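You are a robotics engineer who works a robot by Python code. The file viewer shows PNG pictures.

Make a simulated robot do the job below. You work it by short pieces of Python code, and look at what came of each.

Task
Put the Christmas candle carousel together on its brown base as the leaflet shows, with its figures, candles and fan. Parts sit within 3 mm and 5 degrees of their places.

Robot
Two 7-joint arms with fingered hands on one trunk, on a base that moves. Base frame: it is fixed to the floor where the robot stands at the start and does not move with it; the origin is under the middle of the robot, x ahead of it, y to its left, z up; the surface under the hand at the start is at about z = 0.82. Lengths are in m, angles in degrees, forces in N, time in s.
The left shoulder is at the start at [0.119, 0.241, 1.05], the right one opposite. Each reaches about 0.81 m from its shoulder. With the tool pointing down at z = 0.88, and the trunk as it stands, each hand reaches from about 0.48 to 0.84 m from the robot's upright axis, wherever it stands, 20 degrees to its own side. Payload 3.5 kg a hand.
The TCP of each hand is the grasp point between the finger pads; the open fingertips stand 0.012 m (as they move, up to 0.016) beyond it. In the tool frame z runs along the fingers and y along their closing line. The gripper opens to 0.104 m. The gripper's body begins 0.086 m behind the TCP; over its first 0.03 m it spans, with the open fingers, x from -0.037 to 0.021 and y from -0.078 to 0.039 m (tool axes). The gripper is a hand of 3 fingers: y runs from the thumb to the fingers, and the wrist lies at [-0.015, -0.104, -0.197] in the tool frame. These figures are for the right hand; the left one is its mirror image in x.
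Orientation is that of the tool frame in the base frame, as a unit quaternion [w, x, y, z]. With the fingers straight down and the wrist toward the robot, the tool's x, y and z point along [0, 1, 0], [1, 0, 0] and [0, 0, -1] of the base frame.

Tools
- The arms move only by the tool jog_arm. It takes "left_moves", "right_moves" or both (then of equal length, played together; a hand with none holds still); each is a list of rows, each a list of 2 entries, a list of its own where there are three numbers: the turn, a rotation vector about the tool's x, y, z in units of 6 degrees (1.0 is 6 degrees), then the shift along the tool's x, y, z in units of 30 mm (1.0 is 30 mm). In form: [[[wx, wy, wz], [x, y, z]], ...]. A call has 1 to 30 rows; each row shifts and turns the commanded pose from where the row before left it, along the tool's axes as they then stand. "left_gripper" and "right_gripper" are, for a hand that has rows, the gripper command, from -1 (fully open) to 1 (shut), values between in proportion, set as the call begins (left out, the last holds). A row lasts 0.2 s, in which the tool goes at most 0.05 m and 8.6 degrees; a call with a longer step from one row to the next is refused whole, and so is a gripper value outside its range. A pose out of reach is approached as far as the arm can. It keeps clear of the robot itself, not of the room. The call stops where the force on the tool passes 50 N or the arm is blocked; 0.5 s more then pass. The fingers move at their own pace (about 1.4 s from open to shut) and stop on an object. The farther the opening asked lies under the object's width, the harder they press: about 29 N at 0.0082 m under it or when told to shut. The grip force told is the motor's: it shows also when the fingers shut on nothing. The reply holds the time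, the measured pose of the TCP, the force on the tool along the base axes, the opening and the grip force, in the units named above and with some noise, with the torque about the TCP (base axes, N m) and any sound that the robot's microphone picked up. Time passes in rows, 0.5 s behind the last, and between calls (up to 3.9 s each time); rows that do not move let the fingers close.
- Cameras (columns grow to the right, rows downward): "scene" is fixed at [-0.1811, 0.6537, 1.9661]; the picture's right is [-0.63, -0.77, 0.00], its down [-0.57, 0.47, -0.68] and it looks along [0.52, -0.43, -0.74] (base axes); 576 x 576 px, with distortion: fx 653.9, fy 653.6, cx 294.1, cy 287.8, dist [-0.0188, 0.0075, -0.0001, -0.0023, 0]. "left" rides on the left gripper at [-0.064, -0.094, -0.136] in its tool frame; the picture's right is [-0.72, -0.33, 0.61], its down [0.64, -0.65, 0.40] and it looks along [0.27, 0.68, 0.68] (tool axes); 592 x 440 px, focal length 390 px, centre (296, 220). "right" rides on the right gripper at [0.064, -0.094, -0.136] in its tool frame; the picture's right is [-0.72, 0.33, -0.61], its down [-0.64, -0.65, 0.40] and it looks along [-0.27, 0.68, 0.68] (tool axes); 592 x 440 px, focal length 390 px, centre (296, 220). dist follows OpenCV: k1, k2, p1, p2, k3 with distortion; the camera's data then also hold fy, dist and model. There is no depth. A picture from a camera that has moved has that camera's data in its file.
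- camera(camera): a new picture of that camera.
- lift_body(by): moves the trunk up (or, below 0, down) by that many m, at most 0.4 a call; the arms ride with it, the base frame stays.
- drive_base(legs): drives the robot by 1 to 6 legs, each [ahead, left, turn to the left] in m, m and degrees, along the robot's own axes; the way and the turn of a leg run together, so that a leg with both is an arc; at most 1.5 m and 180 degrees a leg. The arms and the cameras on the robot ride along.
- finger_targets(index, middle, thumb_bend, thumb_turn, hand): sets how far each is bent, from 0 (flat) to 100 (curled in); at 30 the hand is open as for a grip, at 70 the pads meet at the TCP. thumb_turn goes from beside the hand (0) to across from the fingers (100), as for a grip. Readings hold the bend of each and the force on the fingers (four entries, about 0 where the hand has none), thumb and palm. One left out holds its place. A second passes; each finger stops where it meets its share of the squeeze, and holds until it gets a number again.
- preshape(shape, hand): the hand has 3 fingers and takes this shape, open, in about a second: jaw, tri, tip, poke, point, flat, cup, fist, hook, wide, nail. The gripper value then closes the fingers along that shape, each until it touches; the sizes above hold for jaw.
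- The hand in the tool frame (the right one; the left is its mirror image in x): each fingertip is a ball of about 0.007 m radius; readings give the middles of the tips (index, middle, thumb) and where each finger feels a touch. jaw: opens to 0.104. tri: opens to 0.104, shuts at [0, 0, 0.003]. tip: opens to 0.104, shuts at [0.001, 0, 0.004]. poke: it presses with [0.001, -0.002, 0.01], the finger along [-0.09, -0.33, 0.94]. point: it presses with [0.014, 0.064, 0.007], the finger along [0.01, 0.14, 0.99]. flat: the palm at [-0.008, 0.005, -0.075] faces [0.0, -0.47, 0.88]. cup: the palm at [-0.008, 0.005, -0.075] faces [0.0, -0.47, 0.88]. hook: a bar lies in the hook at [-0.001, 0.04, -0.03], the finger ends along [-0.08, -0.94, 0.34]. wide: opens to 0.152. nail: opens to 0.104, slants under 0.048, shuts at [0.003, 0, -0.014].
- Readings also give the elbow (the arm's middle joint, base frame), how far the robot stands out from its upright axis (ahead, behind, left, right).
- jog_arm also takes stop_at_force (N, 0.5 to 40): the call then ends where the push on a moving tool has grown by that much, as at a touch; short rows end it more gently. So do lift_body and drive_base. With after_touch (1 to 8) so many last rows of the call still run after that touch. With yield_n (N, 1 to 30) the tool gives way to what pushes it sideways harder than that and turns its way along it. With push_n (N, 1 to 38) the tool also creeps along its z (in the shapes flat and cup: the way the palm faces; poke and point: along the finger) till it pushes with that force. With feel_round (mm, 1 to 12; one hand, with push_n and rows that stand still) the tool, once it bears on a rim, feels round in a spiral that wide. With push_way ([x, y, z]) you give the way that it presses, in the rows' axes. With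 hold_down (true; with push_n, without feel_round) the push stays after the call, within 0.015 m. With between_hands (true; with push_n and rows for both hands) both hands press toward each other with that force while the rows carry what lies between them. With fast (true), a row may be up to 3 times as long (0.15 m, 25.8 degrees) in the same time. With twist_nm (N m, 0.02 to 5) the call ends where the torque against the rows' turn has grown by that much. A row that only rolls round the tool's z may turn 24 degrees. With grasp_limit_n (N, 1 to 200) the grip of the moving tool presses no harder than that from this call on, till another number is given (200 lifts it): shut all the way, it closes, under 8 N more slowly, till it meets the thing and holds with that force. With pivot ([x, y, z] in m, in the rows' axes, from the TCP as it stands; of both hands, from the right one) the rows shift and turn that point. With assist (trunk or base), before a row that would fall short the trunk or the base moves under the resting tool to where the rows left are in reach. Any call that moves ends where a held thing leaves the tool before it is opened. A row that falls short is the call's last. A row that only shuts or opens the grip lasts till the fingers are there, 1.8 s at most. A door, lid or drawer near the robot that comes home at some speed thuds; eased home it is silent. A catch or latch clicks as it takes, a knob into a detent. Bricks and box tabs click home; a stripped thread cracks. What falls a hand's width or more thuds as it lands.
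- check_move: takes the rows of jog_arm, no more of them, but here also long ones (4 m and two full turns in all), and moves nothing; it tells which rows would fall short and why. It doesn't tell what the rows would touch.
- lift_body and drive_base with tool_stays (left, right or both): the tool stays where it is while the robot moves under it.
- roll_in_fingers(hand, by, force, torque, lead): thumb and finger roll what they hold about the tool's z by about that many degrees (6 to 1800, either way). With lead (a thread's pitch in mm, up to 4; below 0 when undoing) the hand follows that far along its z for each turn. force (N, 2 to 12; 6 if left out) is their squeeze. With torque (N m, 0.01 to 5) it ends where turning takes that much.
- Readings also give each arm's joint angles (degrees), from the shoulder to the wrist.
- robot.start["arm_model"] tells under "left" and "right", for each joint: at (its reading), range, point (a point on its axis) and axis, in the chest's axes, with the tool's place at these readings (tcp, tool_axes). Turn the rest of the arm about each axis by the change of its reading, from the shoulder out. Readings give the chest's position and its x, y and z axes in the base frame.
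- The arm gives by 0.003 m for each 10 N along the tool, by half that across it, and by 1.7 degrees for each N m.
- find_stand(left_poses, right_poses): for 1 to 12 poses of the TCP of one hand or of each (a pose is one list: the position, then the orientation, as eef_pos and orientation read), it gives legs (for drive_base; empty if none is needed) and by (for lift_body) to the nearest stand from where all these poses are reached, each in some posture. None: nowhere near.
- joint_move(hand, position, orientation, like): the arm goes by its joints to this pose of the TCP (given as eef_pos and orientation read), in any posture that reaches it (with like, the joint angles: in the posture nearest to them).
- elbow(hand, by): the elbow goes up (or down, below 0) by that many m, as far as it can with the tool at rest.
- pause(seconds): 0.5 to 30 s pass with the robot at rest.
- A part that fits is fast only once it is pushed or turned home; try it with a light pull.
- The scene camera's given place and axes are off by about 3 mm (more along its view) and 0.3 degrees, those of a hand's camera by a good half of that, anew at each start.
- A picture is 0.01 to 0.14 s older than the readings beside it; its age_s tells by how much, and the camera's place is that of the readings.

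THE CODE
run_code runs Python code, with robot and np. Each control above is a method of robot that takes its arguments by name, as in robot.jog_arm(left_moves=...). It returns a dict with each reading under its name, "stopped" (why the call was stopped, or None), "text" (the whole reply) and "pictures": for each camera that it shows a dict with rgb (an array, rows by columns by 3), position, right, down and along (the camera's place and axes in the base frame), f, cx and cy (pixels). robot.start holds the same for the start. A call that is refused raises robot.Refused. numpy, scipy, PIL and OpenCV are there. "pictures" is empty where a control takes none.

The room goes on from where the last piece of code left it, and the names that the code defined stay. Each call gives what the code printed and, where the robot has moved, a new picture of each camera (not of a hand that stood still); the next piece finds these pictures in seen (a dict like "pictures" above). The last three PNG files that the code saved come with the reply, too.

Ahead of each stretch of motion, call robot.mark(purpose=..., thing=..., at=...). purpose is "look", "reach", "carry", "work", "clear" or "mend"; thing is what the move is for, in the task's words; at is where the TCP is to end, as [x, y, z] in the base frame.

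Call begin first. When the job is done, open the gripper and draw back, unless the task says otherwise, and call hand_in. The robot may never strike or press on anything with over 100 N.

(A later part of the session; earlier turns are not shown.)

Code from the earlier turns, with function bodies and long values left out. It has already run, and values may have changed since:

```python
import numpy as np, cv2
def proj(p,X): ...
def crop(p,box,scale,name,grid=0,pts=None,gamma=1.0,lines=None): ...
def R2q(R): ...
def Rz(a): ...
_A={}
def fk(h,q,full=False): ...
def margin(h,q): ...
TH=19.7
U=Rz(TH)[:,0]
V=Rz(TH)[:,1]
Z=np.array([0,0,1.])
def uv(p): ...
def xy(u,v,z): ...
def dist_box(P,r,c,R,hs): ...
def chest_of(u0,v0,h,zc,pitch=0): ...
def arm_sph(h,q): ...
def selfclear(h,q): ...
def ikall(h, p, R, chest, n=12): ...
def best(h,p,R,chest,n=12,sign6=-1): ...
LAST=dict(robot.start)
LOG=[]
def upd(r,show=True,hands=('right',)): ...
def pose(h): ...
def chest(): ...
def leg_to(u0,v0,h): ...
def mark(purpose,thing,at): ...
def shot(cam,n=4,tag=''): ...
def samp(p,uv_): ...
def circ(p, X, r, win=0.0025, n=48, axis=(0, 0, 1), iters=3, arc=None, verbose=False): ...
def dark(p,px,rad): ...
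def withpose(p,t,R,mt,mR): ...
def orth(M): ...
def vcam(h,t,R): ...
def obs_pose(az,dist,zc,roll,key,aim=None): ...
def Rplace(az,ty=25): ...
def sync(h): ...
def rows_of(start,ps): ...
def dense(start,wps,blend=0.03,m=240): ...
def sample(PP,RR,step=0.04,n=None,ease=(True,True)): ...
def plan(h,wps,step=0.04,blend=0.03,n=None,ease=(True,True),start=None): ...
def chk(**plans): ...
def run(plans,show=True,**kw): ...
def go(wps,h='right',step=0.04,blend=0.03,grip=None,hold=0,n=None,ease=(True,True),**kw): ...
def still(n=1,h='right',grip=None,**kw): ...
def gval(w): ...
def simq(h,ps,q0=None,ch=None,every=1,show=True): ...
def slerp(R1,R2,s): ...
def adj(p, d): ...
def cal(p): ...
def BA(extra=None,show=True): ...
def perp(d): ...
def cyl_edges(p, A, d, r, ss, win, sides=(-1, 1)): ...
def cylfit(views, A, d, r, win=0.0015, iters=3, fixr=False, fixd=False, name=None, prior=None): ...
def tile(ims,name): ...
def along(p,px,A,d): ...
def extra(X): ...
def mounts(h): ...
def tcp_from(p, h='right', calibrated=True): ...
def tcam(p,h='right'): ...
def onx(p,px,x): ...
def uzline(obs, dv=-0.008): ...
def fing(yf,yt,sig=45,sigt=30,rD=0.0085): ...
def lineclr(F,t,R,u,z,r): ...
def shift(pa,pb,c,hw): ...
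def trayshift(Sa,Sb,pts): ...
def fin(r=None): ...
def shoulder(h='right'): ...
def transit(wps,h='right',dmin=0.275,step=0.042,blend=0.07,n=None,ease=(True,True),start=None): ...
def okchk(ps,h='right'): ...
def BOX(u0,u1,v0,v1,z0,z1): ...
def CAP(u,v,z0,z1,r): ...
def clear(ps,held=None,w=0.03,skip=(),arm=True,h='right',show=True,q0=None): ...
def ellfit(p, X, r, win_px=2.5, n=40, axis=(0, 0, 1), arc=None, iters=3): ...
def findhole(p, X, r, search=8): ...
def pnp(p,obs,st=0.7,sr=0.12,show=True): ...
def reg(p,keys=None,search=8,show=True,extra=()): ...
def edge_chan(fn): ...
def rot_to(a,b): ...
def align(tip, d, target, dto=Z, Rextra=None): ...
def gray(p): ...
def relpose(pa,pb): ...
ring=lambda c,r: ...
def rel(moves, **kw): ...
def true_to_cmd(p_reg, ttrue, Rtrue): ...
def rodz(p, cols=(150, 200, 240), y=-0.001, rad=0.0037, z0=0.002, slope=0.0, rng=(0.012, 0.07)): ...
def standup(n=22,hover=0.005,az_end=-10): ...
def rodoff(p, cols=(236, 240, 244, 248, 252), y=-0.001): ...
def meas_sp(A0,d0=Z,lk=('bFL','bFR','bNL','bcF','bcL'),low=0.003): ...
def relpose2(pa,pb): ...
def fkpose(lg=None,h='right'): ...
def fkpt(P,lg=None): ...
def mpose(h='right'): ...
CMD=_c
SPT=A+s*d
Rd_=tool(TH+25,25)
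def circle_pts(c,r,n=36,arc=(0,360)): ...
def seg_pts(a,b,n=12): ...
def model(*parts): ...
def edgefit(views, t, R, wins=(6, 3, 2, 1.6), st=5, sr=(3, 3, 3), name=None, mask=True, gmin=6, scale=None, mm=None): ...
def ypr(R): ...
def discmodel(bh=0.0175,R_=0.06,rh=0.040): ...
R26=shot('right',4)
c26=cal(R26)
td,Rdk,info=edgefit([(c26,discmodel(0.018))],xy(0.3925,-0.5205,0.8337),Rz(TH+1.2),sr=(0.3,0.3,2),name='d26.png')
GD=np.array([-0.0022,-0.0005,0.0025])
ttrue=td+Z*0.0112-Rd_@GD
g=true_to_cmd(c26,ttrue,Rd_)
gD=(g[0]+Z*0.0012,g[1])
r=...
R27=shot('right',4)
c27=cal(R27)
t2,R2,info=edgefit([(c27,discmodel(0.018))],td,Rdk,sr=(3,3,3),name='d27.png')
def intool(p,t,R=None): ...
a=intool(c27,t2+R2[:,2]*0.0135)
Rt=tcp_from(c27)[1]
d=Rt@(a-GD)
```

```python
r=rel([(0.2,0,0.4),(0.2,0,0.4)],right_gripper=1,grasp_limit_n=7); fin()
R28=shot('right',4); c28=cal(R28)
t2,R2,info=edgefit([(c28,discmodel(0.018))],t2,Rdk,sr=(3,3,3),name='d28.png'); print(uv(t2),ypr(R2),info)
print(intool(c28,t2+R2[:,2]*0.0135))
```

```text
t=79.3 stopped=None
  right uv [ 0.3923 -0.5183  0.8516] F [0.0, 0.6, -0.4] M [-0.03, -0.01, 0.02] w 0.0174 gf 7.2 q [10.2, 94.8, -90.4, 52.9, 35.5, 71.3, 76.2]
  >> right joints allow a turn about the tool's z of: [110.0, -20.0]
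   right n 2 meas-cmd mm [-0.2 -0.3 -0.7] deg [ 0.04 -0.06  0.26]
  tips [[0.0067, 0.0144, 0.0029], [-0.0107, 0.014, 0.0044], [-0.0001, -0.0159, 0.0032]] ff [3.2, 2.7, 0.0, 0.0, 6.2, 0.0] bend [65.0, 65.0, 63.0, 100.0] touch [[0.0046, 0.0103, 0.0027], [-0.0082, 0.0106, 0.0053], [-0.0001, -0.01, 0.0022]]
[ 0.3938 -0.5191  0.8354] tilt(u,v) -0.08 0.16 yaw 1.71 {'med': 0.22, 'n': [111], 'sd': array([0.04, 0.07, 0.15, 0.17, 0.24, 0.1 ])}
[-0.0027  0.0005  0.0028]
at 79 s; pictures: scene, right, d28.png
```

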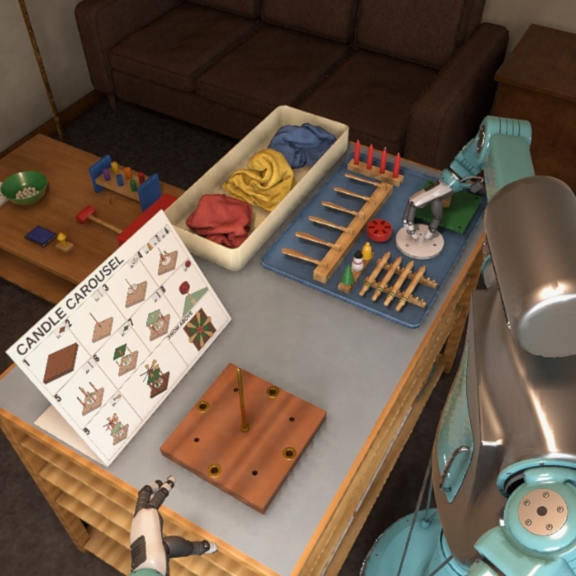

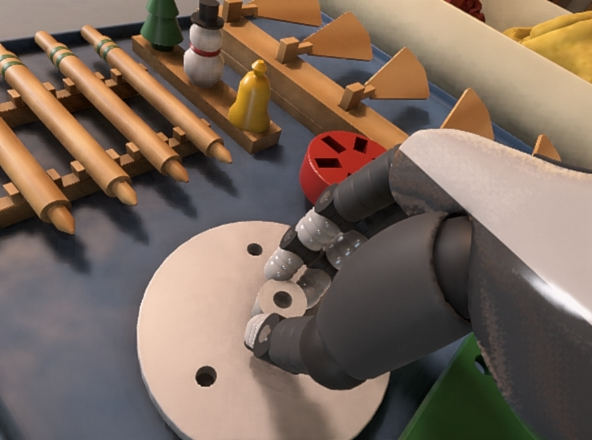

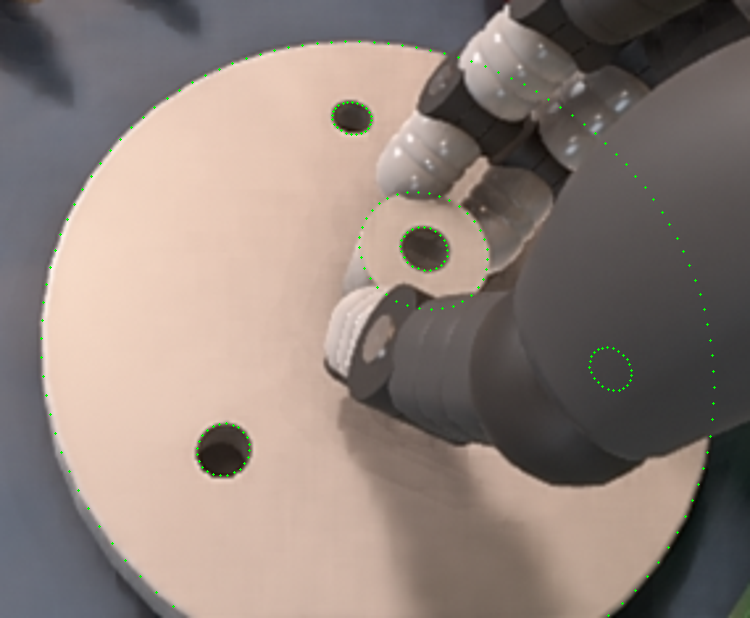

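```python
DT,DR=intool(c28,t2,R2)   # disc top centre, orientation in tool
print(DT,uv(SPT))
def tcp_for(t,R,OT=None,OR=None): 
    Rt=R@OR.T; return t-Rt@OT,Rt
goal=tcp_for(SPT+Z*0.020,Rz(TH+1.2),DT,DR)
p0,R0=CMD['right']
held=[(DT+DR@np.array([0.055*np.cos(a),0.055*np.sin(a),-0.005]),DT+DR@np.array([0.055*np.cos(a+0.4),0.055*np.sin(a+0.4),-0.005]),0.006) for a in np.arange(0,6.28,0.4)]
st=(p0+Z*0.025,R0)
for um in (0.46,0.52,0.56):
    ps=transit([(p0+Z*0.11+U*0.02,R0),(xy(um,-0.2,1.07),R0),(goal[0]+Z*0.012-V*0.08,goal[1]),goal],start=st)
    print('um',um,len(ps)); qs=simq('right',ps,every=3); clear(ps,held,skip=('disc',))
    r=robot.check_move(right_moves=rows_of(CMD['right'],[st]+ps)); print(r['text'][:300])
ps2=plan('right',[(goal[0]-Z*0.2025,goal[1])],start=goal); simq('right',ps2,q0=qs[-1],every=2); clear(ps2,held,q0=qs[-1],skip=('disc',))
```

```text
[-0.0084  0.0005  0.015 ] [0.4638 0.164  1.0502]
um 0.46 21
0 [ 0.396 -0.518  0.892] [ 11. 102. -89.  59.  34.  71.  78.] err 0.000 self 0.178 elbow [ 0.25 -0.46  1.25]
3 [ 0.42  -0.467  0.979] [ 10. 120. -80.  80.  31.  64.  84.] err 0.000 self 0.164 elbow [ 0.24 -0.44  1.34]
6 [ 0.437 -0.352  1.018] [  9. 134. -68. 107.  34.  47.  87.] err 0.000 self 0.147 elbow [ 0.23 -0.4   1.41]
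9 [ 0.454 -0.238  1.057] [  8. 144. -51. 123.  41.  33.  94.] err 0.000 self 0.133 elbow [ 0.22 -0.36  1.44]
12 [ 0.461 -0.118  1.078] [  4. 146. -27. 133.  52.  15. 100.] err 0.000 self 0.127 elbow [ 0.24 -0.33  1.46]
15 [0.462 0.003 1.091] [ -9. 144.   6. 133.  63.  -6. 107.] err 0.000 self 0.127 elbow [ 0.29 -0.31  1.44]
18 [0.463 0.125 1.093] [-33. 147.  40. 122.  69. -27. 108.] err 0.000 self 0.117 elbow [ 0.36 -0.25  1.4 ]
20 [0.463 0.165 1.087] [-47. 147.  56. 117.  69. -39. 105.] err 0.000 self 0.118 elbow [ 0.39 -0.23  1.36]
clear: held-spindle 15@18, held-hub 23@0, hand-spindle 25@20, held-tray 29@0, held-posts 29@0, hand-tray 41@0
every row is in reach
right fingertips at the last pose, as now bent (base frame): [[0.382, 0.325, 1.089], [0.393, 0.314, 1.081], [0.365, 0.3, 1.086]]
um 0.52 21
0 [ 0.396 -0.518  0.893] [ 11. 102. -89.  59.  34.  71.  78.] err 0.000 self 0.178 elbow [ 0.25 -0.46  1.25]
3 [ 0.43  -0.467  0.979] [  9. 119. -78.  78.  30.  64.  86.] err 0.000 self 0.165 elbow [ 0.24 -0.44  1.34]
6 [ 0.468 -0.354  1.017] [  6. 131. -62. 101.  31.  47.  93.] err 0.000 self 0.151 elbow [ 0.24 -0.4   1.39]
9 [ 0.506 -0.242  1.056] [  1. 139. -43. 112.  37.  35. 102.] err 0.000 self 0.139 elbow [ 0.25 -0.36  1.43]
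12 [ 0.504 -0.121  1.078] [ -3. 145. -23. 123.  45.  19. 108.] err 0.000 self 0.128 elbow [ 0.26 -0.32  1.45]
15 [0.48  0.001 1.091] [-11. 147.   4. 129.  67.  -2. 102.] err 0.000 self 0.122 elbow [ 0.29 -0.29  1.45]
18 [0.463 0.124 1.094] [-33. 147.  40. 122.  69. -27. 108.] err 0.000 self 0.117 elbow [ 0.36 -0.25  1.4 ]
20 [0.463 0.165 1.087] [-47. 147.  56. 117.  69. -39. 105.] err 0.000 self 0.118 elbow [ 0.39 -0.23  1.36]
clear: held-spindle 15@18, held-hub 23@0, hand-spindle 25@20, held-tray 29@0, held-posts 30@0, hand-tray 41@0
right hand would fall short: row 17 (row 17: joint 2 at its end (1 is at the shoulder); short by 0.01 m and 0.0 degrees; another posture of the arm reaches the last pose; with assist the robot looks for a place from which the rows are in reach)
right fingertips at the last pose, as now bent (base fr
um 0.56 22
0 [ 0.396 -0.518  0.892] [ 11. 102. -89.  59.  34.  71.  78.] err 0.000 self 0.178 elbow [ 0.25 -0.46  1.25]
3 [ 0.434 -0.471  0.977] [  9. 118. -78.  76.  29.  65.  87.] err 0.000 self 0.166 elbow [ 0.24 -0.44  1.33]
6 [ 0.483 -0.366  1.013] [  5. 128. -60.  95.  29.  49.  95.] err 0.000 self 0.154 elbow [ 0.25 -0.41  1.38]
9 [ 0.532 -0.26   1.049] [ -3. 136. -40. 103.  33.  38. 106.] err 0.000 self 0.143 elbow [ 0.27 -0.37  1.41]
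12 [ 0.542 -0.146  1.076] [ -8. 144. -23. 113.  39.  25. 113.] err 0.000 self 0.130 elbow [ 0.28 -0.32  1.44]
15 [ 0.502 -0.031  1.087] [-10. 147.  -4. 125.  42.   6. 124.] err 0.000 self 0.123 elbow [ 0.29 -0.3   1.45]
18 [0.467 0.084 1.097] [-24. 146.  28. 126.  70. -19. 107.] err 0.000 self 0.120 elbow [ 0.33 -0.27  1.42]
21 [0.463 0.165 1.087] [-47. 147.  56. 117.  69. -39. 105.] err 0.000 self 0.118 elbow [ 0.39 -0.23  1.36]
clear: held-spindle 15@19, held-hub 23@0, hand-spindle 25@21, held-tray 29@0, held-posts 29@0, hand-tray 41@0
right hand would fall short: row 18, 19 (row 18: joint 2, 7 at its end (1 is at the shoulder); short by 0.01 m and 0.0 degrees; another posture of the arm reaches the last pose; with assist the robot looks for a place from which the rows are in reach)
right fingertips at the last pose, as now bent (
0 [0.463 0.165 1.072] [-49. 147.  55. 117.  65. -39. 108.] err 0.000 self 0.119 elbow [ 0.4  -0.23  1.35]
2 [0.463 0.165 1.002] [-61. 147.  56. 117.  48. -40. 116.] err 0.000 self 0.122 elbow [ 0.42 -0.22  1.3 ]
3 [0.463 0.165 0.963] [-66. 147.  53. 116.  39. -38. 121.] err 0.006 self 0.123 elbow [ 0.43 -0.22  1.28]
4 [0.463 0.165 0.924] [-66. 147.  46. 116.  28. -33. 131.] err 0.026 self 0.124 elbow [ 0.43 -0.22  1.27]
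5 [0.463 0.165 0.898] [-66. 147.  42. 115.  21. -30. 137.] err 0.041 self 0.124 elbow [ 0.43 -0.22  1.27]
6 [0.463 0.165 0.885] [-66. 147.  41. 115.  18. -29. 139.] err 0.049 self 0.124 elbow [ 0.43 -0.22  1.27]
clear: held-base 7@6, hand-spindle 10@6, hand-base 19@6, held-table 35@6, held-spindle 44@6, hand-table 47@6
at 79 s; pictures: scene
```

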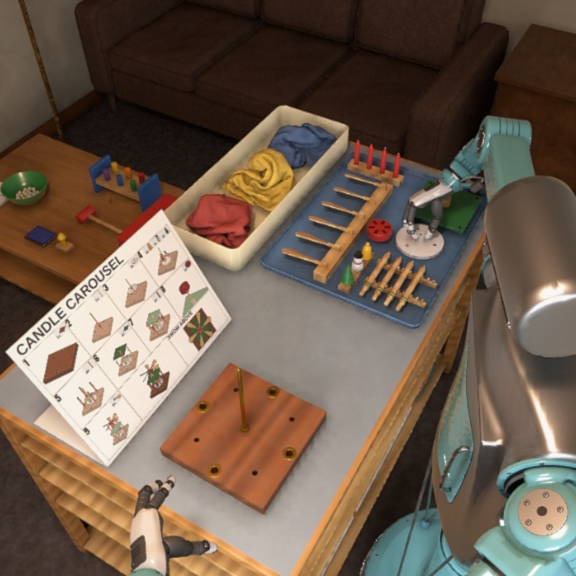

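```python
print(_A['right']['rng'].T)
for nm,(p,R) in dict(now=CMD['right'],up=(p0+Z*0.11+U*0.02,R0),mid=(xy(0.5,-0.2,1.07),R0),goal=goal,half=(goal[0]-Z*0.1,goal[1]),bot=(goal[0]-Z*0.2025,goal[1])).items():
    print(nm)
    for sw,q in ikall('right',p,R,chest(),12):
        print('   %4.0f'%sw,q.round(0),'m %.0f'%margin('right',q).min(),'self %.3f'%selfclear('right',q))
```

```text
.  120.] m 13 self 0.147
     60 [-32.  53.  57.  53. 104. -87. -61.] m 28 self 0.152
     60 [-32.  53.  57.  53. -76.  87. 119.] m 28 self 0.152
     60 [ 148.  127. -123.   53.  104.  -87.  -61.] m 20 self 0.152
     60 [ 148.  127. -123.   53.  -76.   87.  119.] m 20 self 0.152
     75 [-41.  56.  51.  53. 118. -81. -64.] m 25 self 0.157
     75 [-41.  56.  51.  53. -62.  81. 116.] m 25 self 0.157
     75 [ 139.  124. -129.   53.  118.  -81.  -64.] m 18 self 0.157
     75 [ 139.  124. -129.   53.  -62.   81.  116.] m 18 self 0.157
     90 [-50.  61.  45.  53. 132. -75. -68.] m 16 self 0.163
     90 [-50.  61.  45.  53. -48.  75. 112.] m 16 self 0.163
     90 [ 130.  119. -135.   53.  132.  -75.  -68.] m 12 self 0.163
     90 [ 130.  119. -135.   53.  -48.   75.  112.] m 12 self 0.163
    105 [-60.  65.  40.  53. 147. -70. -73.] m 6 self 0.168
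    105 [-60.  65.  40.  53. -33.  70. 107.] m 6 self 0.168
    105 [ 120.  115. -140.   53.  147.  -70.  -73.] m 7 self 0.168
    105 [ 120.  115. -140.   53.  -33.   70.  107.] m 7 self 0.168
    120 [ 109.  109. -143.   53.  163.  -67.  -80.] m 1 self 0.172
    120 [ 109.  109. -143.   53.  -17.   67.  100.] m 4 self 0.172
    135 [  96.  104. -144.   53.   -1.   66.   93.] m 3 self 0.176
up
     30 [ -19.   54.   77.   63.   84. -108.  -46.] m 7 self 0.155
     30 [-19.  54.  77.  63. -96. 108. 134.] m 7 self 0.155
     30 [ 161.  126. -103.   63.   84. -108.  -46.] m 7 self 0.155
     30 [ 161.  126. -103.   63.  -96.  108.  134.] m 7 self 0.155
     45 [ -32.   56.   74.   63.   97. -100.  -46.] m 15 self 0.157
     45 [-32.  56.  74.  63. -83. 100. 134.] m 15 self 0.157
     45 [ 148.  124. -106.   63.   97. -100.  -46.] m 15 self 0.157
     45 [ 148.  124. -106.   63.  -83.  100.  134.] m 15 self 0.157
     60 [-45.  58.  72.  63. 109. -92. -48.] m 21 self 0.160
     60 [-45.  58.  72.  63. -71.  92. 132.] m 21 self 0.160
     60 [ 135.  122. -108.   63.  109.  -92.  -48.] m 23 self 0.160
     60 [ 135.  122. -108.   63.  -71.   92.  132.] m 23 self 0.160
     75 [-59.  60.  71.  63. 122. -85. -51.] m 7 self 0.163
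     75 [-59.  60.  71.  63. -58.  85. 129.] m 7 self 0.163
     75 [ 121.  120. -109.   63.  122.  -85.  -51.] m 27 self 0.163
     75 [ 121.  120. -109.   63.  -58.   85.  129.] m 27 self 0.163
     90 [ 106.  117. -109.   63.  135.  -78.  -56.] m 29 self 0.166
     90 [ 106.  117. -109.   63.  -45.   78.  124.] m 30 self 0.166
    105 [  90.  115. -107.   63.  150.  -73.  -63.] m 14 self 0.168
    105 [  90.  115. -107.   63.  -30.   73.  117.] m 32 self 0.168
    120 [  72.  113. -103.   63.  -15.   70.  109.] m 34 self 0.170
    135 [ 52. 112. -98.  63.   0.  69. 101.] m 35 self 0.172
mid
     15 [  23.   41.   37.  118.   73. -112.   17.] m 3 self 0.131
     15 [  23.   41.   37.  118. -107.  112. -163.] m 3 self 0.131
     30 [ 12.  51.  36. 118.  81. -99.  20.] m 16 self 0.148
     30 [  12.   51.   36.  118.  -99.   99. -160.] m 12 self 0.148
     45 [ -1.  61.  38. 118.  88. -86.  21.] m 26 self 0.162
     45 [  -1.   61.   38.  118.  -92.   86. -159.] m 13 self 0.162
     60 [-22.  70.  49. 118.  95. -72.  21.] m 26 self 0.172
     60 [ -22.   70.   49.  118.  -85.   72. -159.] m 13 self 0.172
     60 [ 158.  110. -131.  118.   95.  -72.   21.] m 12 self 0.172
     60 [ 158.  110. -131.  118.  -85.   72. -159.] m 12 self 0.172
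     75 [-60.  76.  77. 118. 103. -59.  18.] m 6 self 0.177
     75 [ -60.   76.   77.  118.  -77.   59. -162.] m 6 self 0.177
     75 [ 120.  104. -103.  118.  103.  -59.   18.] m 26 self 0.177
     75 [ 120.  104. -103.  118.  -77.   59. -162.] m 10 self 0.177
     90 [ 71. 106. -64. 118. 113. -47.  13.] m 26 self 0.176
     90 [  71.  106.  -64.  118.  -67.   47. -167.] m 5 self 0.176
    105 [ 40. 113. -44. 118. 128. -35.   3.] m 26 self 0.169
    120 [ 23. 123. -37. 118. 152. -27. -17.] m 12 self 0.159
    120 [ 23. 123. -37. 118. -28.  27. 163.] m 9 self 0.159
    135 [ 11. 133. -36. 118.   7.  24. 132.] m 14 self 0.147
goal
     15 [  51.    0.  -19.  117.   23. -112.   44.] m 3 self 0.055
     15 [  51.    0.  -19.  117. -157.  112. -136.] m 3 self 0.055
     30 [  56.   12.  -28.  117.   34. -106.   56.] m 9 self 0.081
     30 [  56.   12.  -28.  117. -146.  106. -124.] m 9 self 0.081
     45 [ 63.  22. -38. 117.  44. -97.  66.] m 18 self 0.104
     45 [  63.   22.  -38.  117. -136.   97. -114.] m 18 self 0.104
     60 [ 72.  31. -51. 117.  51. -88.  75.] m 27 self 0.122
     60 [  72.   31.  -51.  117. -129.   88. -105.] m 27 self 0.122
     75 [ 85.  37. -67. 117.  57. -77.  83.] m 27 self 0.133
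     75 [  85.   37.  -67.  117. -123.   77.  -97.] m 27 self 0.133
     90 [100.  40. -85. 117.  62. -65.  90.] m 27 self 0.136
     90 [ 100.   40.  -85.  117. -118.   65.  -90.] m 27 self 0.136
    105 [ 116.   39. -104.  117.   66.  -54.   96.] m 27 self 0.131
    105 [ 116.   39. -104.  117. -114.   54.  -84.] m 27 self 0.131
    105 [-64. 141.  76. 117.  66. -54.  96.] m 2 self 0.131
    105 [ -64.  141.   76.  117. -114.   54.  -84.] m 2 self 0.131
    120 [ 130.   34. -121.  117.   69.  -41.  103.] m 26 self 0.121
    120 [ 130.   34. -121.  117. -111.   41.  -77.] m 26 self 0.121
    120 [-50. 146.  59. 117.  69. -41. 103.] m 1 self 0.121
    120 [ -50.  146.   59.  117. -111.   41.  -77.] m 1 self 0.121
    135 [ 142.   27. -135.  117.   69.  -29.  112.] m 12 self 0.106
    135 [ 142.   27. -135.  117. -111.   29.  -68.] m 12 self 0.106
half
    -15 [  30.  -20.   -4.  116.    0. -101.   13.] m 3 self -0.014
      0 [  32.   -8.  -13.  116.   10. -100.   27.] m 15 self 0.017
     15 [ 35.   4. -21. 116.  19. -96.  39.] m 19 self 0.047
     15 [  35.    4.  -21.  116. -161.   96. -141.] m 3 self 0.047
     30 [ 41.  15. -31. 116.  27. -91.  52.] m 24 self 0.076
     30 [  41.   15.  -31.  116. -153.   91. -128.] m 11 self 0.076
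     45 [ 48.  25. -42. 116.  34. -85.  63.] m 28 self 0.101
     45 [  48.   25.  -42.  116. -146.   85. -117.] m 18 self 0.101
     60 [ 59.  33. -56. 116.  39. -77.  74.] m 28 self 0.120
     60 [  59.   33.  -56.  116. -141.   77. -106.] m 23 self 0.120
     75 [ 73.  38. -72. 116.  43. -68.  84.] m 28 self 0.132
     75 [  73.   38.  -72.  116. -137.   68.  -96.] m 27 self 0.132
     90 [ 88.  40. -91. 116.  46. -59.  94.] m 28 self 0.137
     90 [  88.   40.  -91.  116. -134.   59.  -86.] m 28 self 0.137
    105 [ 104.   38. -109.  116.   47.  -49.  106.] m 28 self 0.133
    105 [ 104.   38. -109.  116. -133.   49.  -74.] m 28 self 0.133
    120 [ 117.   32. -126.  116.   44.  -40.  119.] m 21 self 0.121
    120 [ 117.   32. -126.  116. -136.   40.  -61.] m 21 self 0.121
    135 [ 127.   24. -139.  116.   37.  -31.  136.] m 8 self 0.105
    135 [ 127.   24. -139.  116. -143.   31.  -44.] m 8 self 0.105
bot
    -15 [ 18. -17.  -4. 109.   4. -82.  10.] m 6 self -0.021
      0 [ 20.  -5. -13. 109.  10. -81.  23.] m 18 self 0.014
     15 [ 24.   6. -23. 109.  16. -78.  35.] m 29 self 0.044
     15 [  24.    6.  -23.  109. -164.   78. -145.] m 0 self 0.044
     30 [ 29.  16. -33. 109.  21. -74.  48.] m 35 self 0.072
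     30 [  29.   16.  -33.  109. -159.   74. -132.] m 5 self 0.072
     45 [ 37.  26. -46. 109.  26. -69.  60.] m 35 self 0.096
     45 [  37.   26.  -46.  109. -154.   69. -120.] m 10 self 0.096
     60 [ 48.  33. -60. 109.  29. -63.  72.] m 35 self 0.114
     60 [  48.   33.  -60.  109. -151.   63. -108.] m 13 self 0.114
     75 [ 61.  37. -77. 109.  30. -57.  85.] m 35 self 0.127
     75 [  61.   37.  -77.  109. -150.   57.  -95.] m 14 self 0.127
     90 [ 76.  38. -95. 109.  30. -50.  98.] m 35 self 0.132
     90 [  76.   38.  -95.  109. -150.   50.  -82.] m 14 self 0.132
    105 [  90.   35. -113.  109.   28.  -44.  113.] m 34 self 0.130
    105 [  90.   35. -113.  109. -152.   44.  -67.] m 12 self 0.130
    120 [ 102.   29. -129.  109.   24.  -39.  130.] m 18 self 0.120
    120 [ 102.   29. -129.  109. -156.   39.  -50.] m 8 self 0.120
    135 [ 111.   20. -142.  109.   15.  -34.  151.] m 5 self 0.104
at 79 s; pictures: none, as the robot has not moved
```

```python
print(_A['right']['rng'].T)
def fkw(q,h='right',ch=None):
    cp,cR=ch or chest(); t,R=fk(h,q); return cp+cR@t,cR@R
def jpath(q0,q1,n=20): return [fkw(q0+(q1-q0)*s) for s in np.linspace(0,1,n)]
qn=np.array(LAST['right_joint angles'])
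out=[]
for nm,sp in dict(a=p0+Z*0.10+U*0.01,b=p0+Z*0.15+U*0.03+V*0.05,c=p0+Z*0.14+U*0.04+V*0.15).items():
    qs=simq('right',plan('right',[(sp,R0)]),show=False); q0=qs[-1]
    for nm2,gp in dict(g=goal[0]+Z*0.02-V*0.10,h=goal[0]+Z*0.02-V*0.2,k=goal[0]+Z*0.03).items():
        for sw,q1 in ikall('right',gp,goal[1],chest(),23):
            if q1[1]>90 or q1[5]>0 or margin('right',q1).min()<10: continue
            ps=jpath(q0,q1); tilt=max(np.degrees(np.arccos((R@DR)[2,2])) for p,R in ps)
            P=np.array([uv(p) for p,R in ps]); out.append((tilt,nm,nm2,sw,q0,q1,P[:,0].min(),P[:,0].max(),P[:,2].min(),P[:,2].max()))
out.sort(key=lambda t:t[0])
for o in out[:16]: print('%.1f'%o[0],o[1],o[2],'%.0f'%o[3],o[4].round(0),o[5].round(0),np.round(o[6:],3))
```

```text
[[ -66.  -23. -147.    2. -164. -115. -172.]
 [ 170.  147.  147.  144.  164.  115.  172.]]
8.7 a k 38 [ 10. 111. -87.  64.  33.  73.  82.] [  64.   16.  -32.  115.   42. -105.   62.] [0.403 0.61  0.782 1.117]
9.0 a k 45 [ 10. 111. -87.  64.  33.  73.  82.] [  67.   21.  -37.  115.   47. -100.   67.] [0.403 0.613 0.79  1.117]
9.1 c g 45 [ 11. 129. -71. 104.  32.  47.  85.] [ 58.  38. -26. 128.  58. -98.  64.] [0.433 0.569 0.922 1.107]
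9.1 c g 52 [ 11. 129. -71. 104.  32.  47.  85.] [ 62.  44. -33. 128.  61. -92.  68.] [0.433 0.568 0.928 1.107]
9.4 c k 45 [ 11. 129. -71. 104.  32.  47.  85.] [  67.   21.  -37.  115.   47. -100.   67.] [0.433 0.589 0.895 1.117]
9.4 c k 52 [ 11. 129. -71. 104.  32.  47.  85.] [ 72.  26. -43. 115.  51. -95.  71.] [0.433 0.588 0.9   1.117]
9.5 c g 38 [ 11. 129. -71. 104.  32.  47.  85.] [  55.   32.  -21.  128.   55. -104.   60.] [0.433 0.571 0.916 1.107]
9.7 c g 60 [ 11. 129. -71. 104.  32.  47.  85.] [ 68.  49. -41. 128.  64. -86.  71.] [0.433 0.568 0.935 1.107]
9.9 a g 38 [ 10. 111. -87.  64.  33.  73.  82.] [  55.   32.  -21.  128.   55. -104.   60.] [0.403 0.605 0.816 1.107]
10.2 c k 38 [ 11. 129. -71. 104.  32.  47.  85.] [  64.   16.  -32.  115.   42. -105.   62.] [0.433 0.591 0.89  1.117]
10.3 a g 45 [ 10. 111. -87.  64.  33.  73.  82.] [ 58.  38. -26. 128.  58. -98.  64.] [0.403 0.607 0.826 1.107]
10.4 c k 60 [ 11. 129. -71. 104.  32.  47.  85.] [ 77.  30. -50. 115.  55. -90.  75.] [0.433 0.588 0.906 1.117]
10.5 b k 45 [ 10. 123. -80.  80.  30.  66.  86.] [  67.   21.  -37.  115.   47. -100.   67.] [0.423 0.615 0.85  1.117]
10.5 a k 52 [ 10. 111. -87.  64.  33.  73.  82.] [ 72.  26. -43. 115.  51. -95.  71.] [0.403 0.616 0.8   1.117]
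10.6 b k 38 [ 10. 123. -80.  80.  30.  66.  86.] [  64.   16.  -32.  115.   42. -105.   62.] [0.423 0.614 0.842 1.117]
11.0 c h 52 [ 11. 129. -71. 104.  32.  47.  85.] [ 44.  61. -11. 133.  75. -86.  58.] [0.433 0.568 0.958 1.107]
at 79 s; pictures: none, as the robot has not moved
```

```python
out=[]
for su in (0.40,0.45):
  for sv in (-0.35,-0.28,-0.2,-0.12):
    for sz in (0.97,1.02):
      sp=xy(su,sv,sz); pl=plan('right',[(p0+Z*0.10,R0),(sp,R0)],blend=0.06); qs=simq('right',pl,show=False); q0=qs[-1]
      if margin('right',q0).min()<2: continue
      for gv in (0.0,0.06,0.12):
        gp=xy(0.463,gv,1.12)
        for sw,q1 in ikall('right',gp,goal[1],chest(),12):
            if q1[1]>90 or q1[5]>0 or margin('right',q1).min()<10 or sw<44: continue
            ps=jpath(q0,q1,15); tilt=max(np.degrees(np.arccos((R@DR)[2,2])) for p,R in ps)
            P=np.array([uv(p) for p,R in ps]); dip=sz-P[:,2].min()
            out.append((dip,tilt,su,sv,sz,gv,sw,q0,q1,P[:,0].max(),P[P[:,2].argmin()]))
out=[o for o in out if o[1]<16]; out.sort(key=lambda t:t[0]+0.002*t[1])
for o in out[:25]: print('dip %.3f tilt %.1f start %.2f %.2f %.2f gv %.2f sw %.0f'%o[:7],o[7].round(0),o[8].round(0),'%.3f'%o[9],o[10].round(2))
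```

```text
dip 0.002 tilt 3.0 start 0.40 -0.20 0.97 gv 0.00 sw 60 [ 21. 125. -61. 136.  50.   8.  70.] [ 61.  61. -30. 131.  74. -83.  65.] 0.489 [ 0.42 -0.19  0.97]
dip -0.000 tilt 4.1 start 0.45 -0.12 0.97 gv 0.00 sw 60 [  2. 113. -28. 133.  48. -10.  82.] [ 61.  61. -30. 131.  74. -83.  65.] 0.505 [ 0.45 -0.12  0.97]
dip -0.000 tilt 4.6 start 0.45 -0.12 0.97 gv 0.00 sw 45 [  2. 113. -28. 133.  48. -10.  82.] [ 52.  49. -15. 131.  69. -96.  61.] 0.509 [ 0.45 -0.12  0.97]
dip -0.000 tilt 4.8 start 0.45 -0.12 0.97 gv 0.06 sw 45 [  2. 113. -28. 133.  48. -10.  82.] [ 60.  39. -26. 128.  60. -99.  65.] 0.516 [ 0.45 -0.12  0.97]
dip -0.000 tilt 5.7 start 0.40 -0.20 0.97 gv 0.00 sw 75 [ 21. 125. -61. 136.  50.   8.  70.] [ 84.  71. -58. 131.  79. -69.  68.] 0.488 [ 0.4  -0.2   0.97]
dip -0.000 tilt 5.8 start 0.45 -0.20 0.97 gv 0.00 sw 60 [  8. 124. -47. 127.  43.  12.  83.] [ 61.  61. -30. 131.  74. -83.  65.] 0.522 [ 0.45 -0.2   0.97]
dip -0.000 tilt 5.9 start 0.45 -0.12 0.97 gv 0.12 sw 45 [  2. 113. -28. 133.  48. -10.  82.] [  65.   28.  -33.  121.   52. -101.   67.] 0.529 [ 0.45 -0.12  0.97]
dip -0.000 tilt 6.1 start 0.45 -0.12 1.02 gv 0.00 sw 60 [  4. 128. -27. 135.  52.  -0.  88.] [ 61.  61. -30. 131.  74. -83.  65.] 0.511 [ 0.45 -0.12  1.02]
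dip -0.000 tilt 6.4 start 0.45 -0.12 0.97 gv 0.06 sw 60 [  2. 113. -28. 133.  48. -10.  82.] [ 70.  50. -40. 128.  67. -87.  71.] 0.512 [ 0.45 -0.12  0.97]
dip -0.000 tilt 6.6 start 0.45 -0.12 0.97 gv 0.00 sw 75 [  2. 113. -28. 133.  48. -10.  82.] [ 84.  71. -58. 131.  79. -69.  68.] 0.502 [ 0.45 -0.12  0.97]
dip -0.000 tilt 6.7 start 0.45 -0.12 1.02 gv 0.00 sw 45 [  4. 128. -27. 135.  52.  -0.  88.] [ 52.  49. -15. 131.  69. -96.  61.] 0.514 [ 0.45 -0.12  1.02]
dip 0.001 tilt 6.1 start 0.45 -0.20 0.97 gv 0.00 sw 45 [  8. 124. -47. 127.  43.  12.  83.] [ 52.  49. -15. 131.  69. -96.  61.] 0.525 [ 0.47 -0.18  0.97]
dip 0.007 tilt 3.5 start 0.40 -0.20 0.97 gv 0.06 sw 60 [ 21. 125. -61. 136.  50.   8.  70.] [ 70.  50. -40. 128.  67. -87.  71.] 0.495 [ 0.43 -0.17  0.96]
dip -0.000 tilt 6.9 start 0.45 -0.12 1.02 gv 0.06 sw 45 [  4. 128. -27. 135.  52.  -0.  88.] [ 60.  39. -26. 128.  60. -99.  65.] 0.524 [ 0.45 -0.12  1.02]
dip 0.005 tilt 4.6 start 0.40 -0.20 0.97 gv 0.00 sw 45 [ 21. 125. -61. 136.  50.   8.  70.] [ 52.  49. -15. 131.  69. -96.  61.] 0.491 [ 0.43 -0.16  0.96]
dip 0.001 tilt 6.8 start 0.45 -0.20 0.97 gv 0.06 sw 60 [  8. 124. -47. 127.  43.  12.  83.] [ 70.  50. -40. 128.  67. -87.  71.] 0.527 [ 0.47 -0.19  0.97]
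dip -0.000 tilt 7.6 start 0.45 -0.12 1.02 gv 0.06 sw 60 [  4. 128. -27. 135.  52.  -0.  88.] [ 70.  50. -40. 128.  67. -87.  71.] 0.520 [ 0.45 -0.12  1.02]
dip -0.000 tilt 7.9 start 0.45 -0.12 1.02 gv 0.12 sw 45 [  4. 128. -27. 135.  52.  -0.  88.] [  65.   28.  -33.  121.   52. -101.   67.] 0.540 [ 0.45 -0.12  1.02]
dip -0.000 tilt 8.3 start 0.45 -0.20 0.97 gv 0.00 sw 75 [  8. 124. -47. 127.  43.  12.  83.] [ 84.  71. -58. 131.  79. -69.  68.] 0.520 [ 0.45 -0.2   0.97]
dip -0.000 tilt 8.5 start 0.45 -0.12 0.97 gv 0.12 sw 60 [  2. 113. -28. 133.  48. -10.  82.] [ 75.  38. -47. 121.  60. -90.  74.] 0.524 [ 0.45 -0.12  0.97]
dip -0.000 tilt 8.5 start 0.45 -0.12 1.02 gv 0.00 sw 75 [  4. 128. -27. 135.  52.  -0.  88.] [ 84.  71. -58. 131.  79. -69.  68.] 0.509 [ 0.45 -0.12  1.02]
dip 0.002 tilt 7.4 start 0.45 -0.20 1.02 gv 0.00 sw 60 [  7. 136. -45. 129.  46.  20.  87.] [ 61.  61. -30. 131.  74. -83.  65.] 0.526 [ 0.48 -0.18  1.02]
dip 0.002 tilt 7.7 start 0.40 -0.20 1.02 gv 0.00 sw 75 [ 16. 139. -55. 138.  50.  18.  78.] [ 84.  71. -58. 131.  79. -69.  68.] 0.495 [ 0.43 -0.19  1.02]
dip 0.002 tilt 7.7 start 0.40 -0.20 0.97 gv 0.06 sw 75 [ 21. 125. -61. 136.  50.   8.  70.] [ 87.  58. -62. 128.  71. -74.  76.] 0.493 [ 0.43 -0.17  0.97]
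dip 0.006 tilt 6.0 start 0.45 -0.20 0.97 gv 0.06 sw 45 [  8. 124. -47. 127.  43.  12.  83.] [ 60.  39. -26. 128.  60. -99.  65.] 0.531 [ 0.48 -0.17  0.96]
at 79 s; pictures: none, as the robot has not moved
```

```python
mark('carry','disc',goal[0]-Z*0.2025)
def discpose(p,name=None,guess=None):
    global DT,DR
    c=cal(p); tt,Rt=tcp_from(c); t,R,info=edgefit([(c,discmodel(0.018))],tt+Rt@DT,Rt@DR,wins=(8,4,2,1.6),sr=(5,5,3),name=name)
    DT,DR=intool(c,t,R); print('disc',uv(t),ypr(R),info,'DT',DT*1000); return t,R
r=go((p0+Z*0.02,R0),n=4); fin()
R29=shot('right',1); t3,R3=discpose(R29,'d29.png')
tilt=np.degrees(np.arccos(R3[2,2]))
if tilt<4 and not r['stopped']:
    ps=plan('right',[(p0+Z*0.11+V*0.02,R0),(xy(0.42,-0.2,0.98),R0)],blend=0.08)
    if okchk(ps) and clear(ps,held,skip=('disc',))>0.015:
        r=run({'right':ps}); fin()
        R30=shot('right',1); t3,R3=discpose(R30,'d30.png')
```

```text
t=80.5 stopped=None
  right uv [ 0.3928 -0.5182  0.8721] F [-0.3, -0.1, -1.4] M [0.0, -0.03, -0.03] w 0.0148 gf 7.0 q [10.2, 98.7, -90.0, 56.7, 35.3, 71.2, 76.5]
  >> right joints allow a turn about the tool's z of: [110.0, -20.0]
   right n 4 meas-cmd mm [ 0.6 -0.   0.4] deg [-0.01 -0.12  0.16]
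  tips [[0.0059, 0.0138, 0.0039], [-0.0107, 0.014, 0.0044], [-0.0001, -0.0159, 0.0032]] ff [3.5, 2.6, 0.0, 0.0, 5.9, 0.0] bend [64.0, 65.0, 64.0, 100.0] touch [[0.0035, 0.0096, 0.0022], [-0.0076, 0.0107, 0.0051], [-0.0009, -0.01, 0.0029]]
disc [ 0.3919 -0.5198  0.855 ] tilt(u,v) 1.78 -0.87 yaw 1.83 {'med': 0.2, 'n': [110], 'sd': array([0.04, 0.07, 0.13, 0.17, 0.23, 0.1 ])} DT [-8.5174  0.2581 15.6733]
clear: held-hub 21@0, held-tray 23@0, held-posts 24@0, hand-tray 35@0, held-table 36@0, held-tree 45@7
t=83.3 stopped=None
  right uv [ 0.4188 -0.2012  0.9801] F [-0.1, 0.3, -0.2] M [0.0, 0.03, -0.04] w 0.0147 gf 7.4 q [14.4, 127.1, -53.7, 132.9, 47.4, 11.5, 76.3]
  >> right joints allow a turn about the tool's z of: [130.0, -360.0]
   right n 12 meas-cmd mm [-0.1 -0.5  0.3] deg [0.05 0.03 0.14]
  tips [[0.0059, 0.0138, 0.0039], [-0.0107, 0.014, 0.0044], [-0.0001, -0.0159, 0.0032]] ff [3.5, 2.6, 0.0, 0.0, 5.6, 0.0] bend [64.0, 65.0, 64.0, 100.0] touch [[0.0043, 0.0093, 0.0025], [-0.0079, 0.0105, 0.0048], [-0.0007, -0.0105, 0.0034]]
disc [ 0.4199 -0.2021  0.9626] tilt(u,v) 2.14 -2.08 yaw 2.04 {'med': 0.2, 'n': [110], 'sd': array([0.04, 0.07, 0.13, 0.16, 0.23, 0.09])} DT [-8.536   0.4436 16.1422]
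at 83 s; pictures: scene, right, d29.png, d30.png
```

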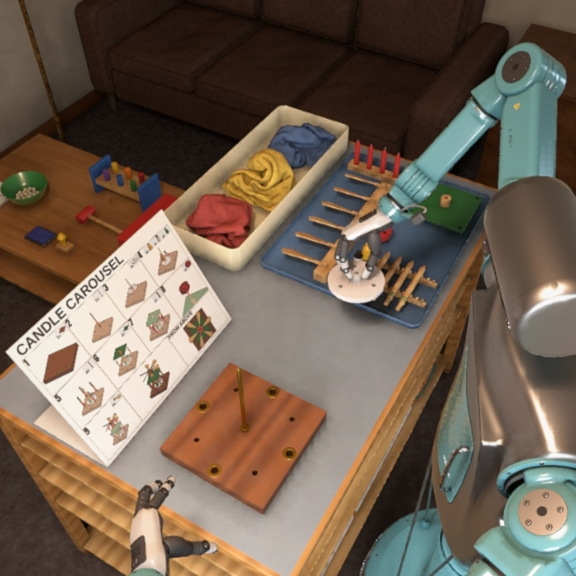

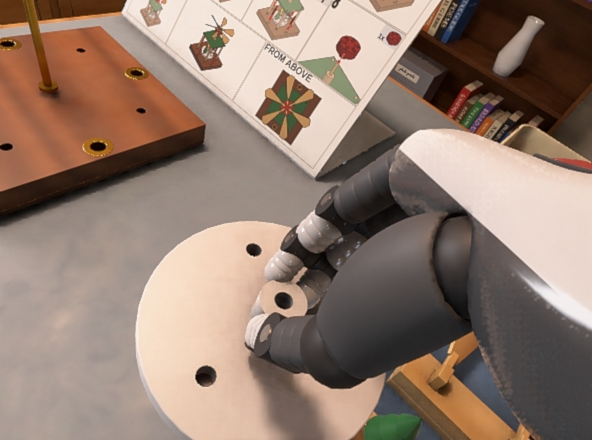

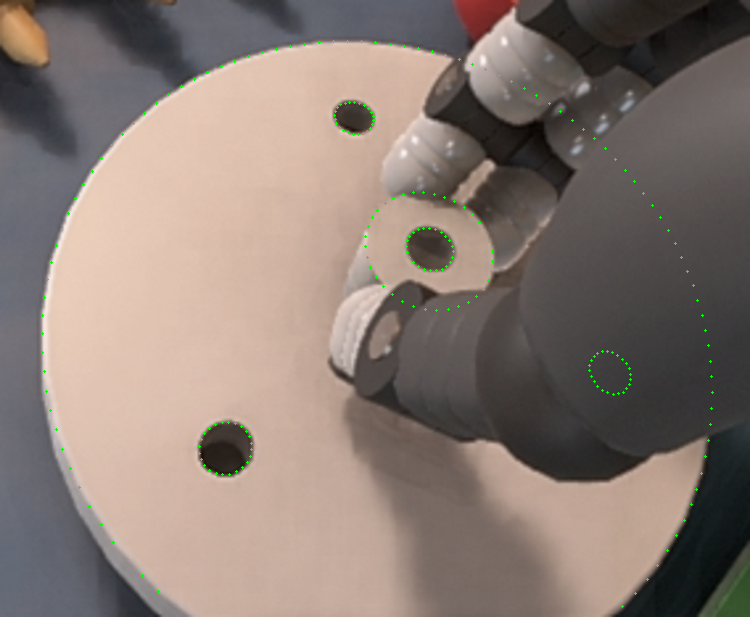

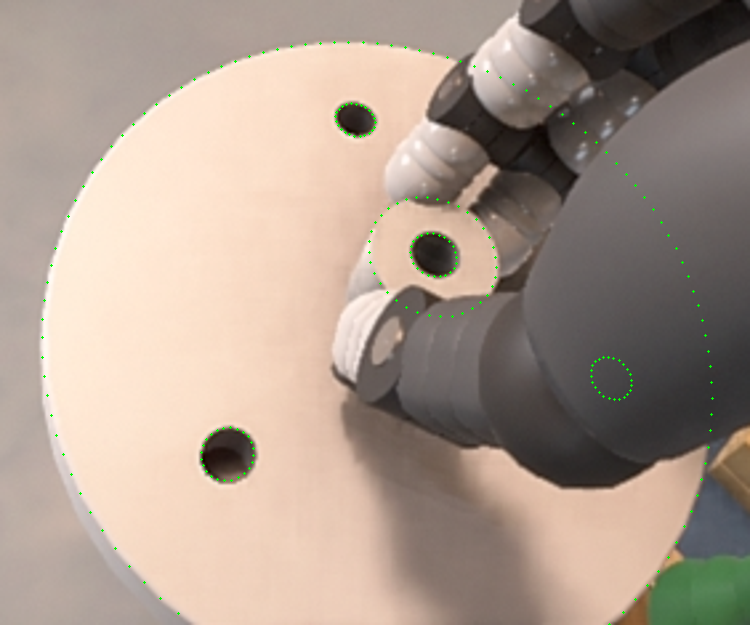

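```python
qn=np.array(LAST['right_joint angles'])
Rg=Rz(TH+1.2)@DR.T
gp=xy(0.463,0.065,1.105)
sols=[q for sw,q in ikall('right',gp,Rg,chest(),23) if q[1]<90 and q[5]<0 and 55<sw<65]; q1=sols[0]; print(q1.round(0))
ps=jpath(qn,q1,15); print(np.array([np.r_[uv(p),np.degrees(np.arccos((R@DR)[2,2]))] for p,R in ps])[::2].round(3))
c=clear(ps,held,skip=('disc',),arm=False)
if c>0.02:
    r=robot.joint_move(hand='right',position=list(map(float,gp)),orientation=R2q(Rg),like=list(map(float,q1))); upd(r); fin()
    CMD['right']=(gp,Rg); print(uv(mpose()[0]-gp)*1000)
    R31=shot('right',2); t3,R3=discpose(R31,'d31.png'); crop(R31,(0,0,592,440),2,'r31.png')
```

```text
[ 69.  47. -42. 129.  62. -89.  71.]
[[ 0.421 -0.2    0.98   3.009]
 [ 0.452 -0.174  0.971  3.4  ]
 [ 0.477 -0.139  0.971  4.716]
 [ 0.495 -0.097  0.981  5.615]
 [ 0.504 -0.052  1.     5.889]
 [ 0.501 -0.007  1.029  5.303]
 [ 0.487  0.033  1.065  3.496]
 [ 0.463  0.065  1.105  0.524]]
clear: held-spindle 45@14, held-tree 66@1, held-blades 85@2, hand-spindle 89@14, held-posts 97@1, held-snow 106@0
t=86.3 stopped=None
  right uv [0.4641 0.0652 1.1052] F [0.3, 0.7, -0.9] M [0.04, 0.0, 0.0] w 0.0156 gf 6.6 q [69.7, 47.9, -43.0, 128.6, 62.0, -88.6, 71.7]
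  tips [[0.0061, 0.0133, 0.0033], [-0.0094, 0.0132, 0.0041], [0.0003, -0.0165, 0.0039]] ff [3.3, 3.0, 0.0, 0.1, 5.8, 0.0] bend [66.0, 66.0, 63.0, 100.0] touch [[0.0039, 0.0098, 0.0022], [-0.0077, 0.0083, 0.0041], [-0.0009, -0.0109, 0.0029]]
[ 0.2714  0.3464 -0.5118]
disc [0.4622 0.0643 1.087 ] tilt(u,v) 0.25 -3.16 yaw 2.72 {'med': 0.26, 'n': [109], 'sd': array([0.05, 0.1 , 0.21, 0.2 , 0.31, 0.08])} DT [-7.9261 -0.0454 16.2473]
at 86 s; pictures: scene, right, d31.png, r31.png
```

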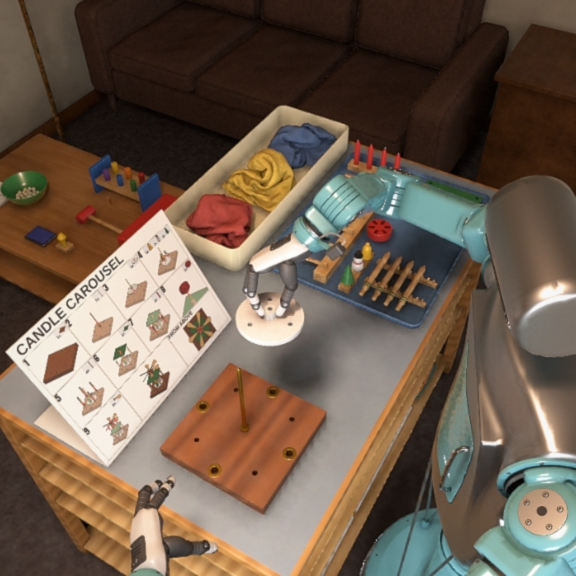

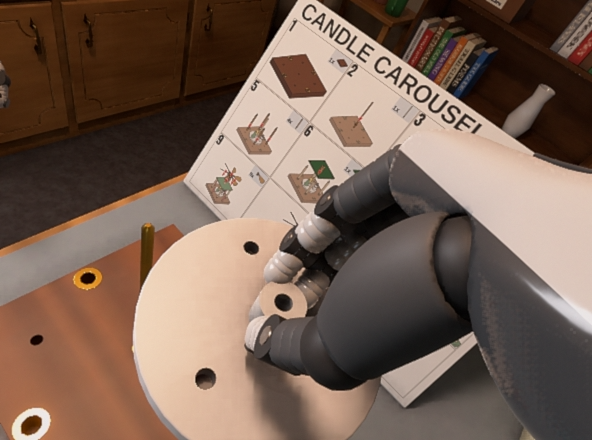

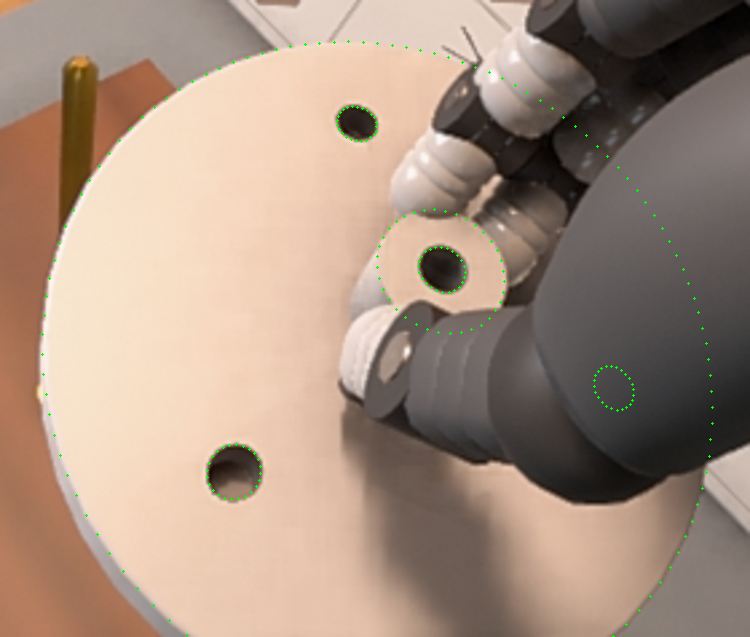

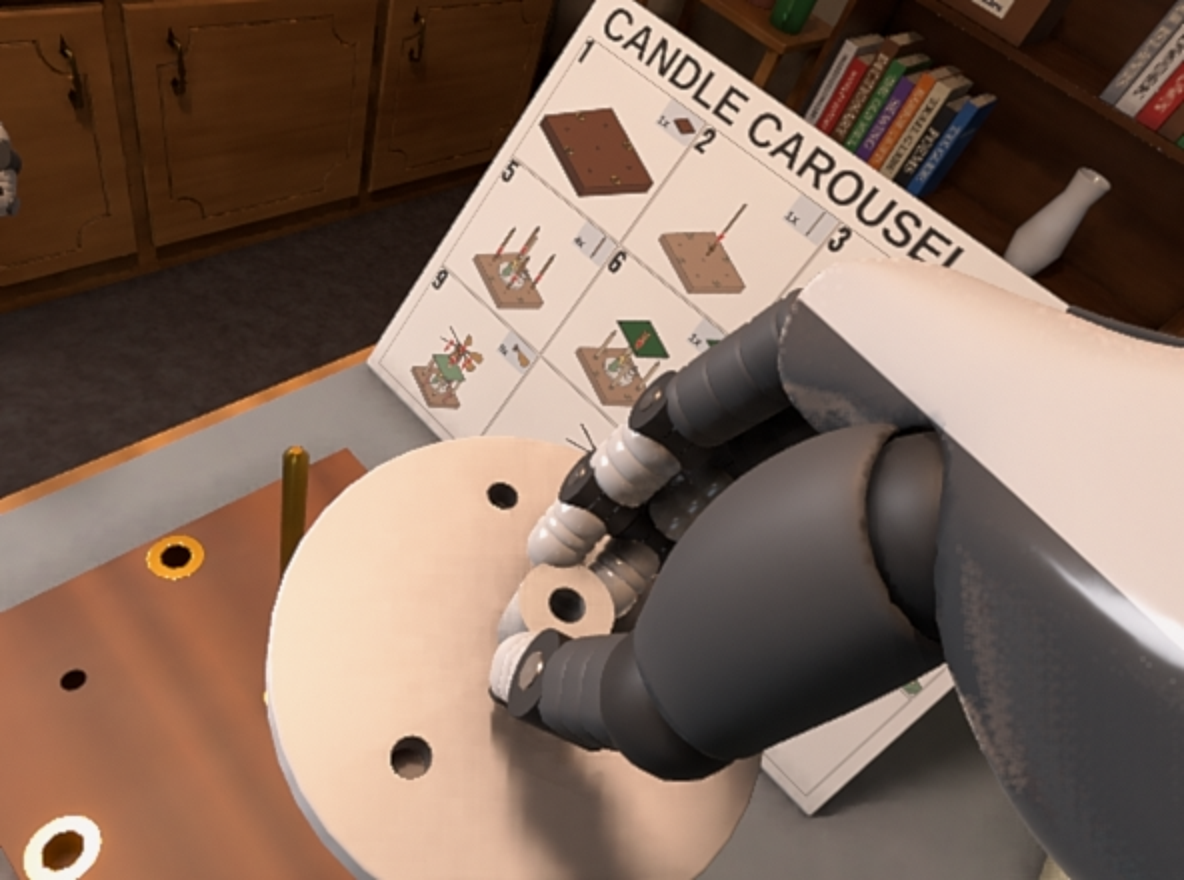

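```python
L31=shot('left',2)
g31=reg(R31,['bcL','bNL','bcN'],search=5); gl=reg(L31,['bFL','bFR','bNL','bcF','bcL'],search=3)
A,d,rr,e=cylfit([(g31,[(-0.045,-0.008)]),(gl,[(-0.17,-0.008)])],SPT,Z,0.0039,win=0.0025,name='sp31.png')
print(uv(A),uv(d),rr,e)
tt,Rt=tcp_from(g31); print('tcp by reg - mpose',uv(tt-mpose()[0])*1000)
# spindle top pixel
ims=[crop(g31,(132,212,164,250),14,None,pts=proj(g31,A)),crop(gl,(458,82,490,120),14,None,pts=proj(gl,A))]; tile(ims,'sp31b.png')
crop(gl,(380,0,592,200),4,'l31.png',lines=[proj(gl,ring(tt+Rt@DT,0.06)@np.eye(3))] if False else None)
```

```text
['bcL', 'bNL', 'bcN']  pnp right 3 [ 0.33  0.24  0.1  -0.04  0.07 -0.05] res [0.1 0.1 0.1]
  ['bFL', 'bFR', 'bNL', 'bcF', 'bcL']  pnp left 5 [-0.12  0.85  0.11 -0.16 -0.03  0.09] res [0.1 0.1 0.1 0.3 0.4]
[0.4636 0.1645 1.0502] [-0.0015  0.0081  1.    ] 0.003776164771096628 0.11152843291274261
tcp by reg - mpose [-1.5054 -0.6467  0.3971]
at 86 s; pictures: sp31.png, sp31b.png, l31.png
```

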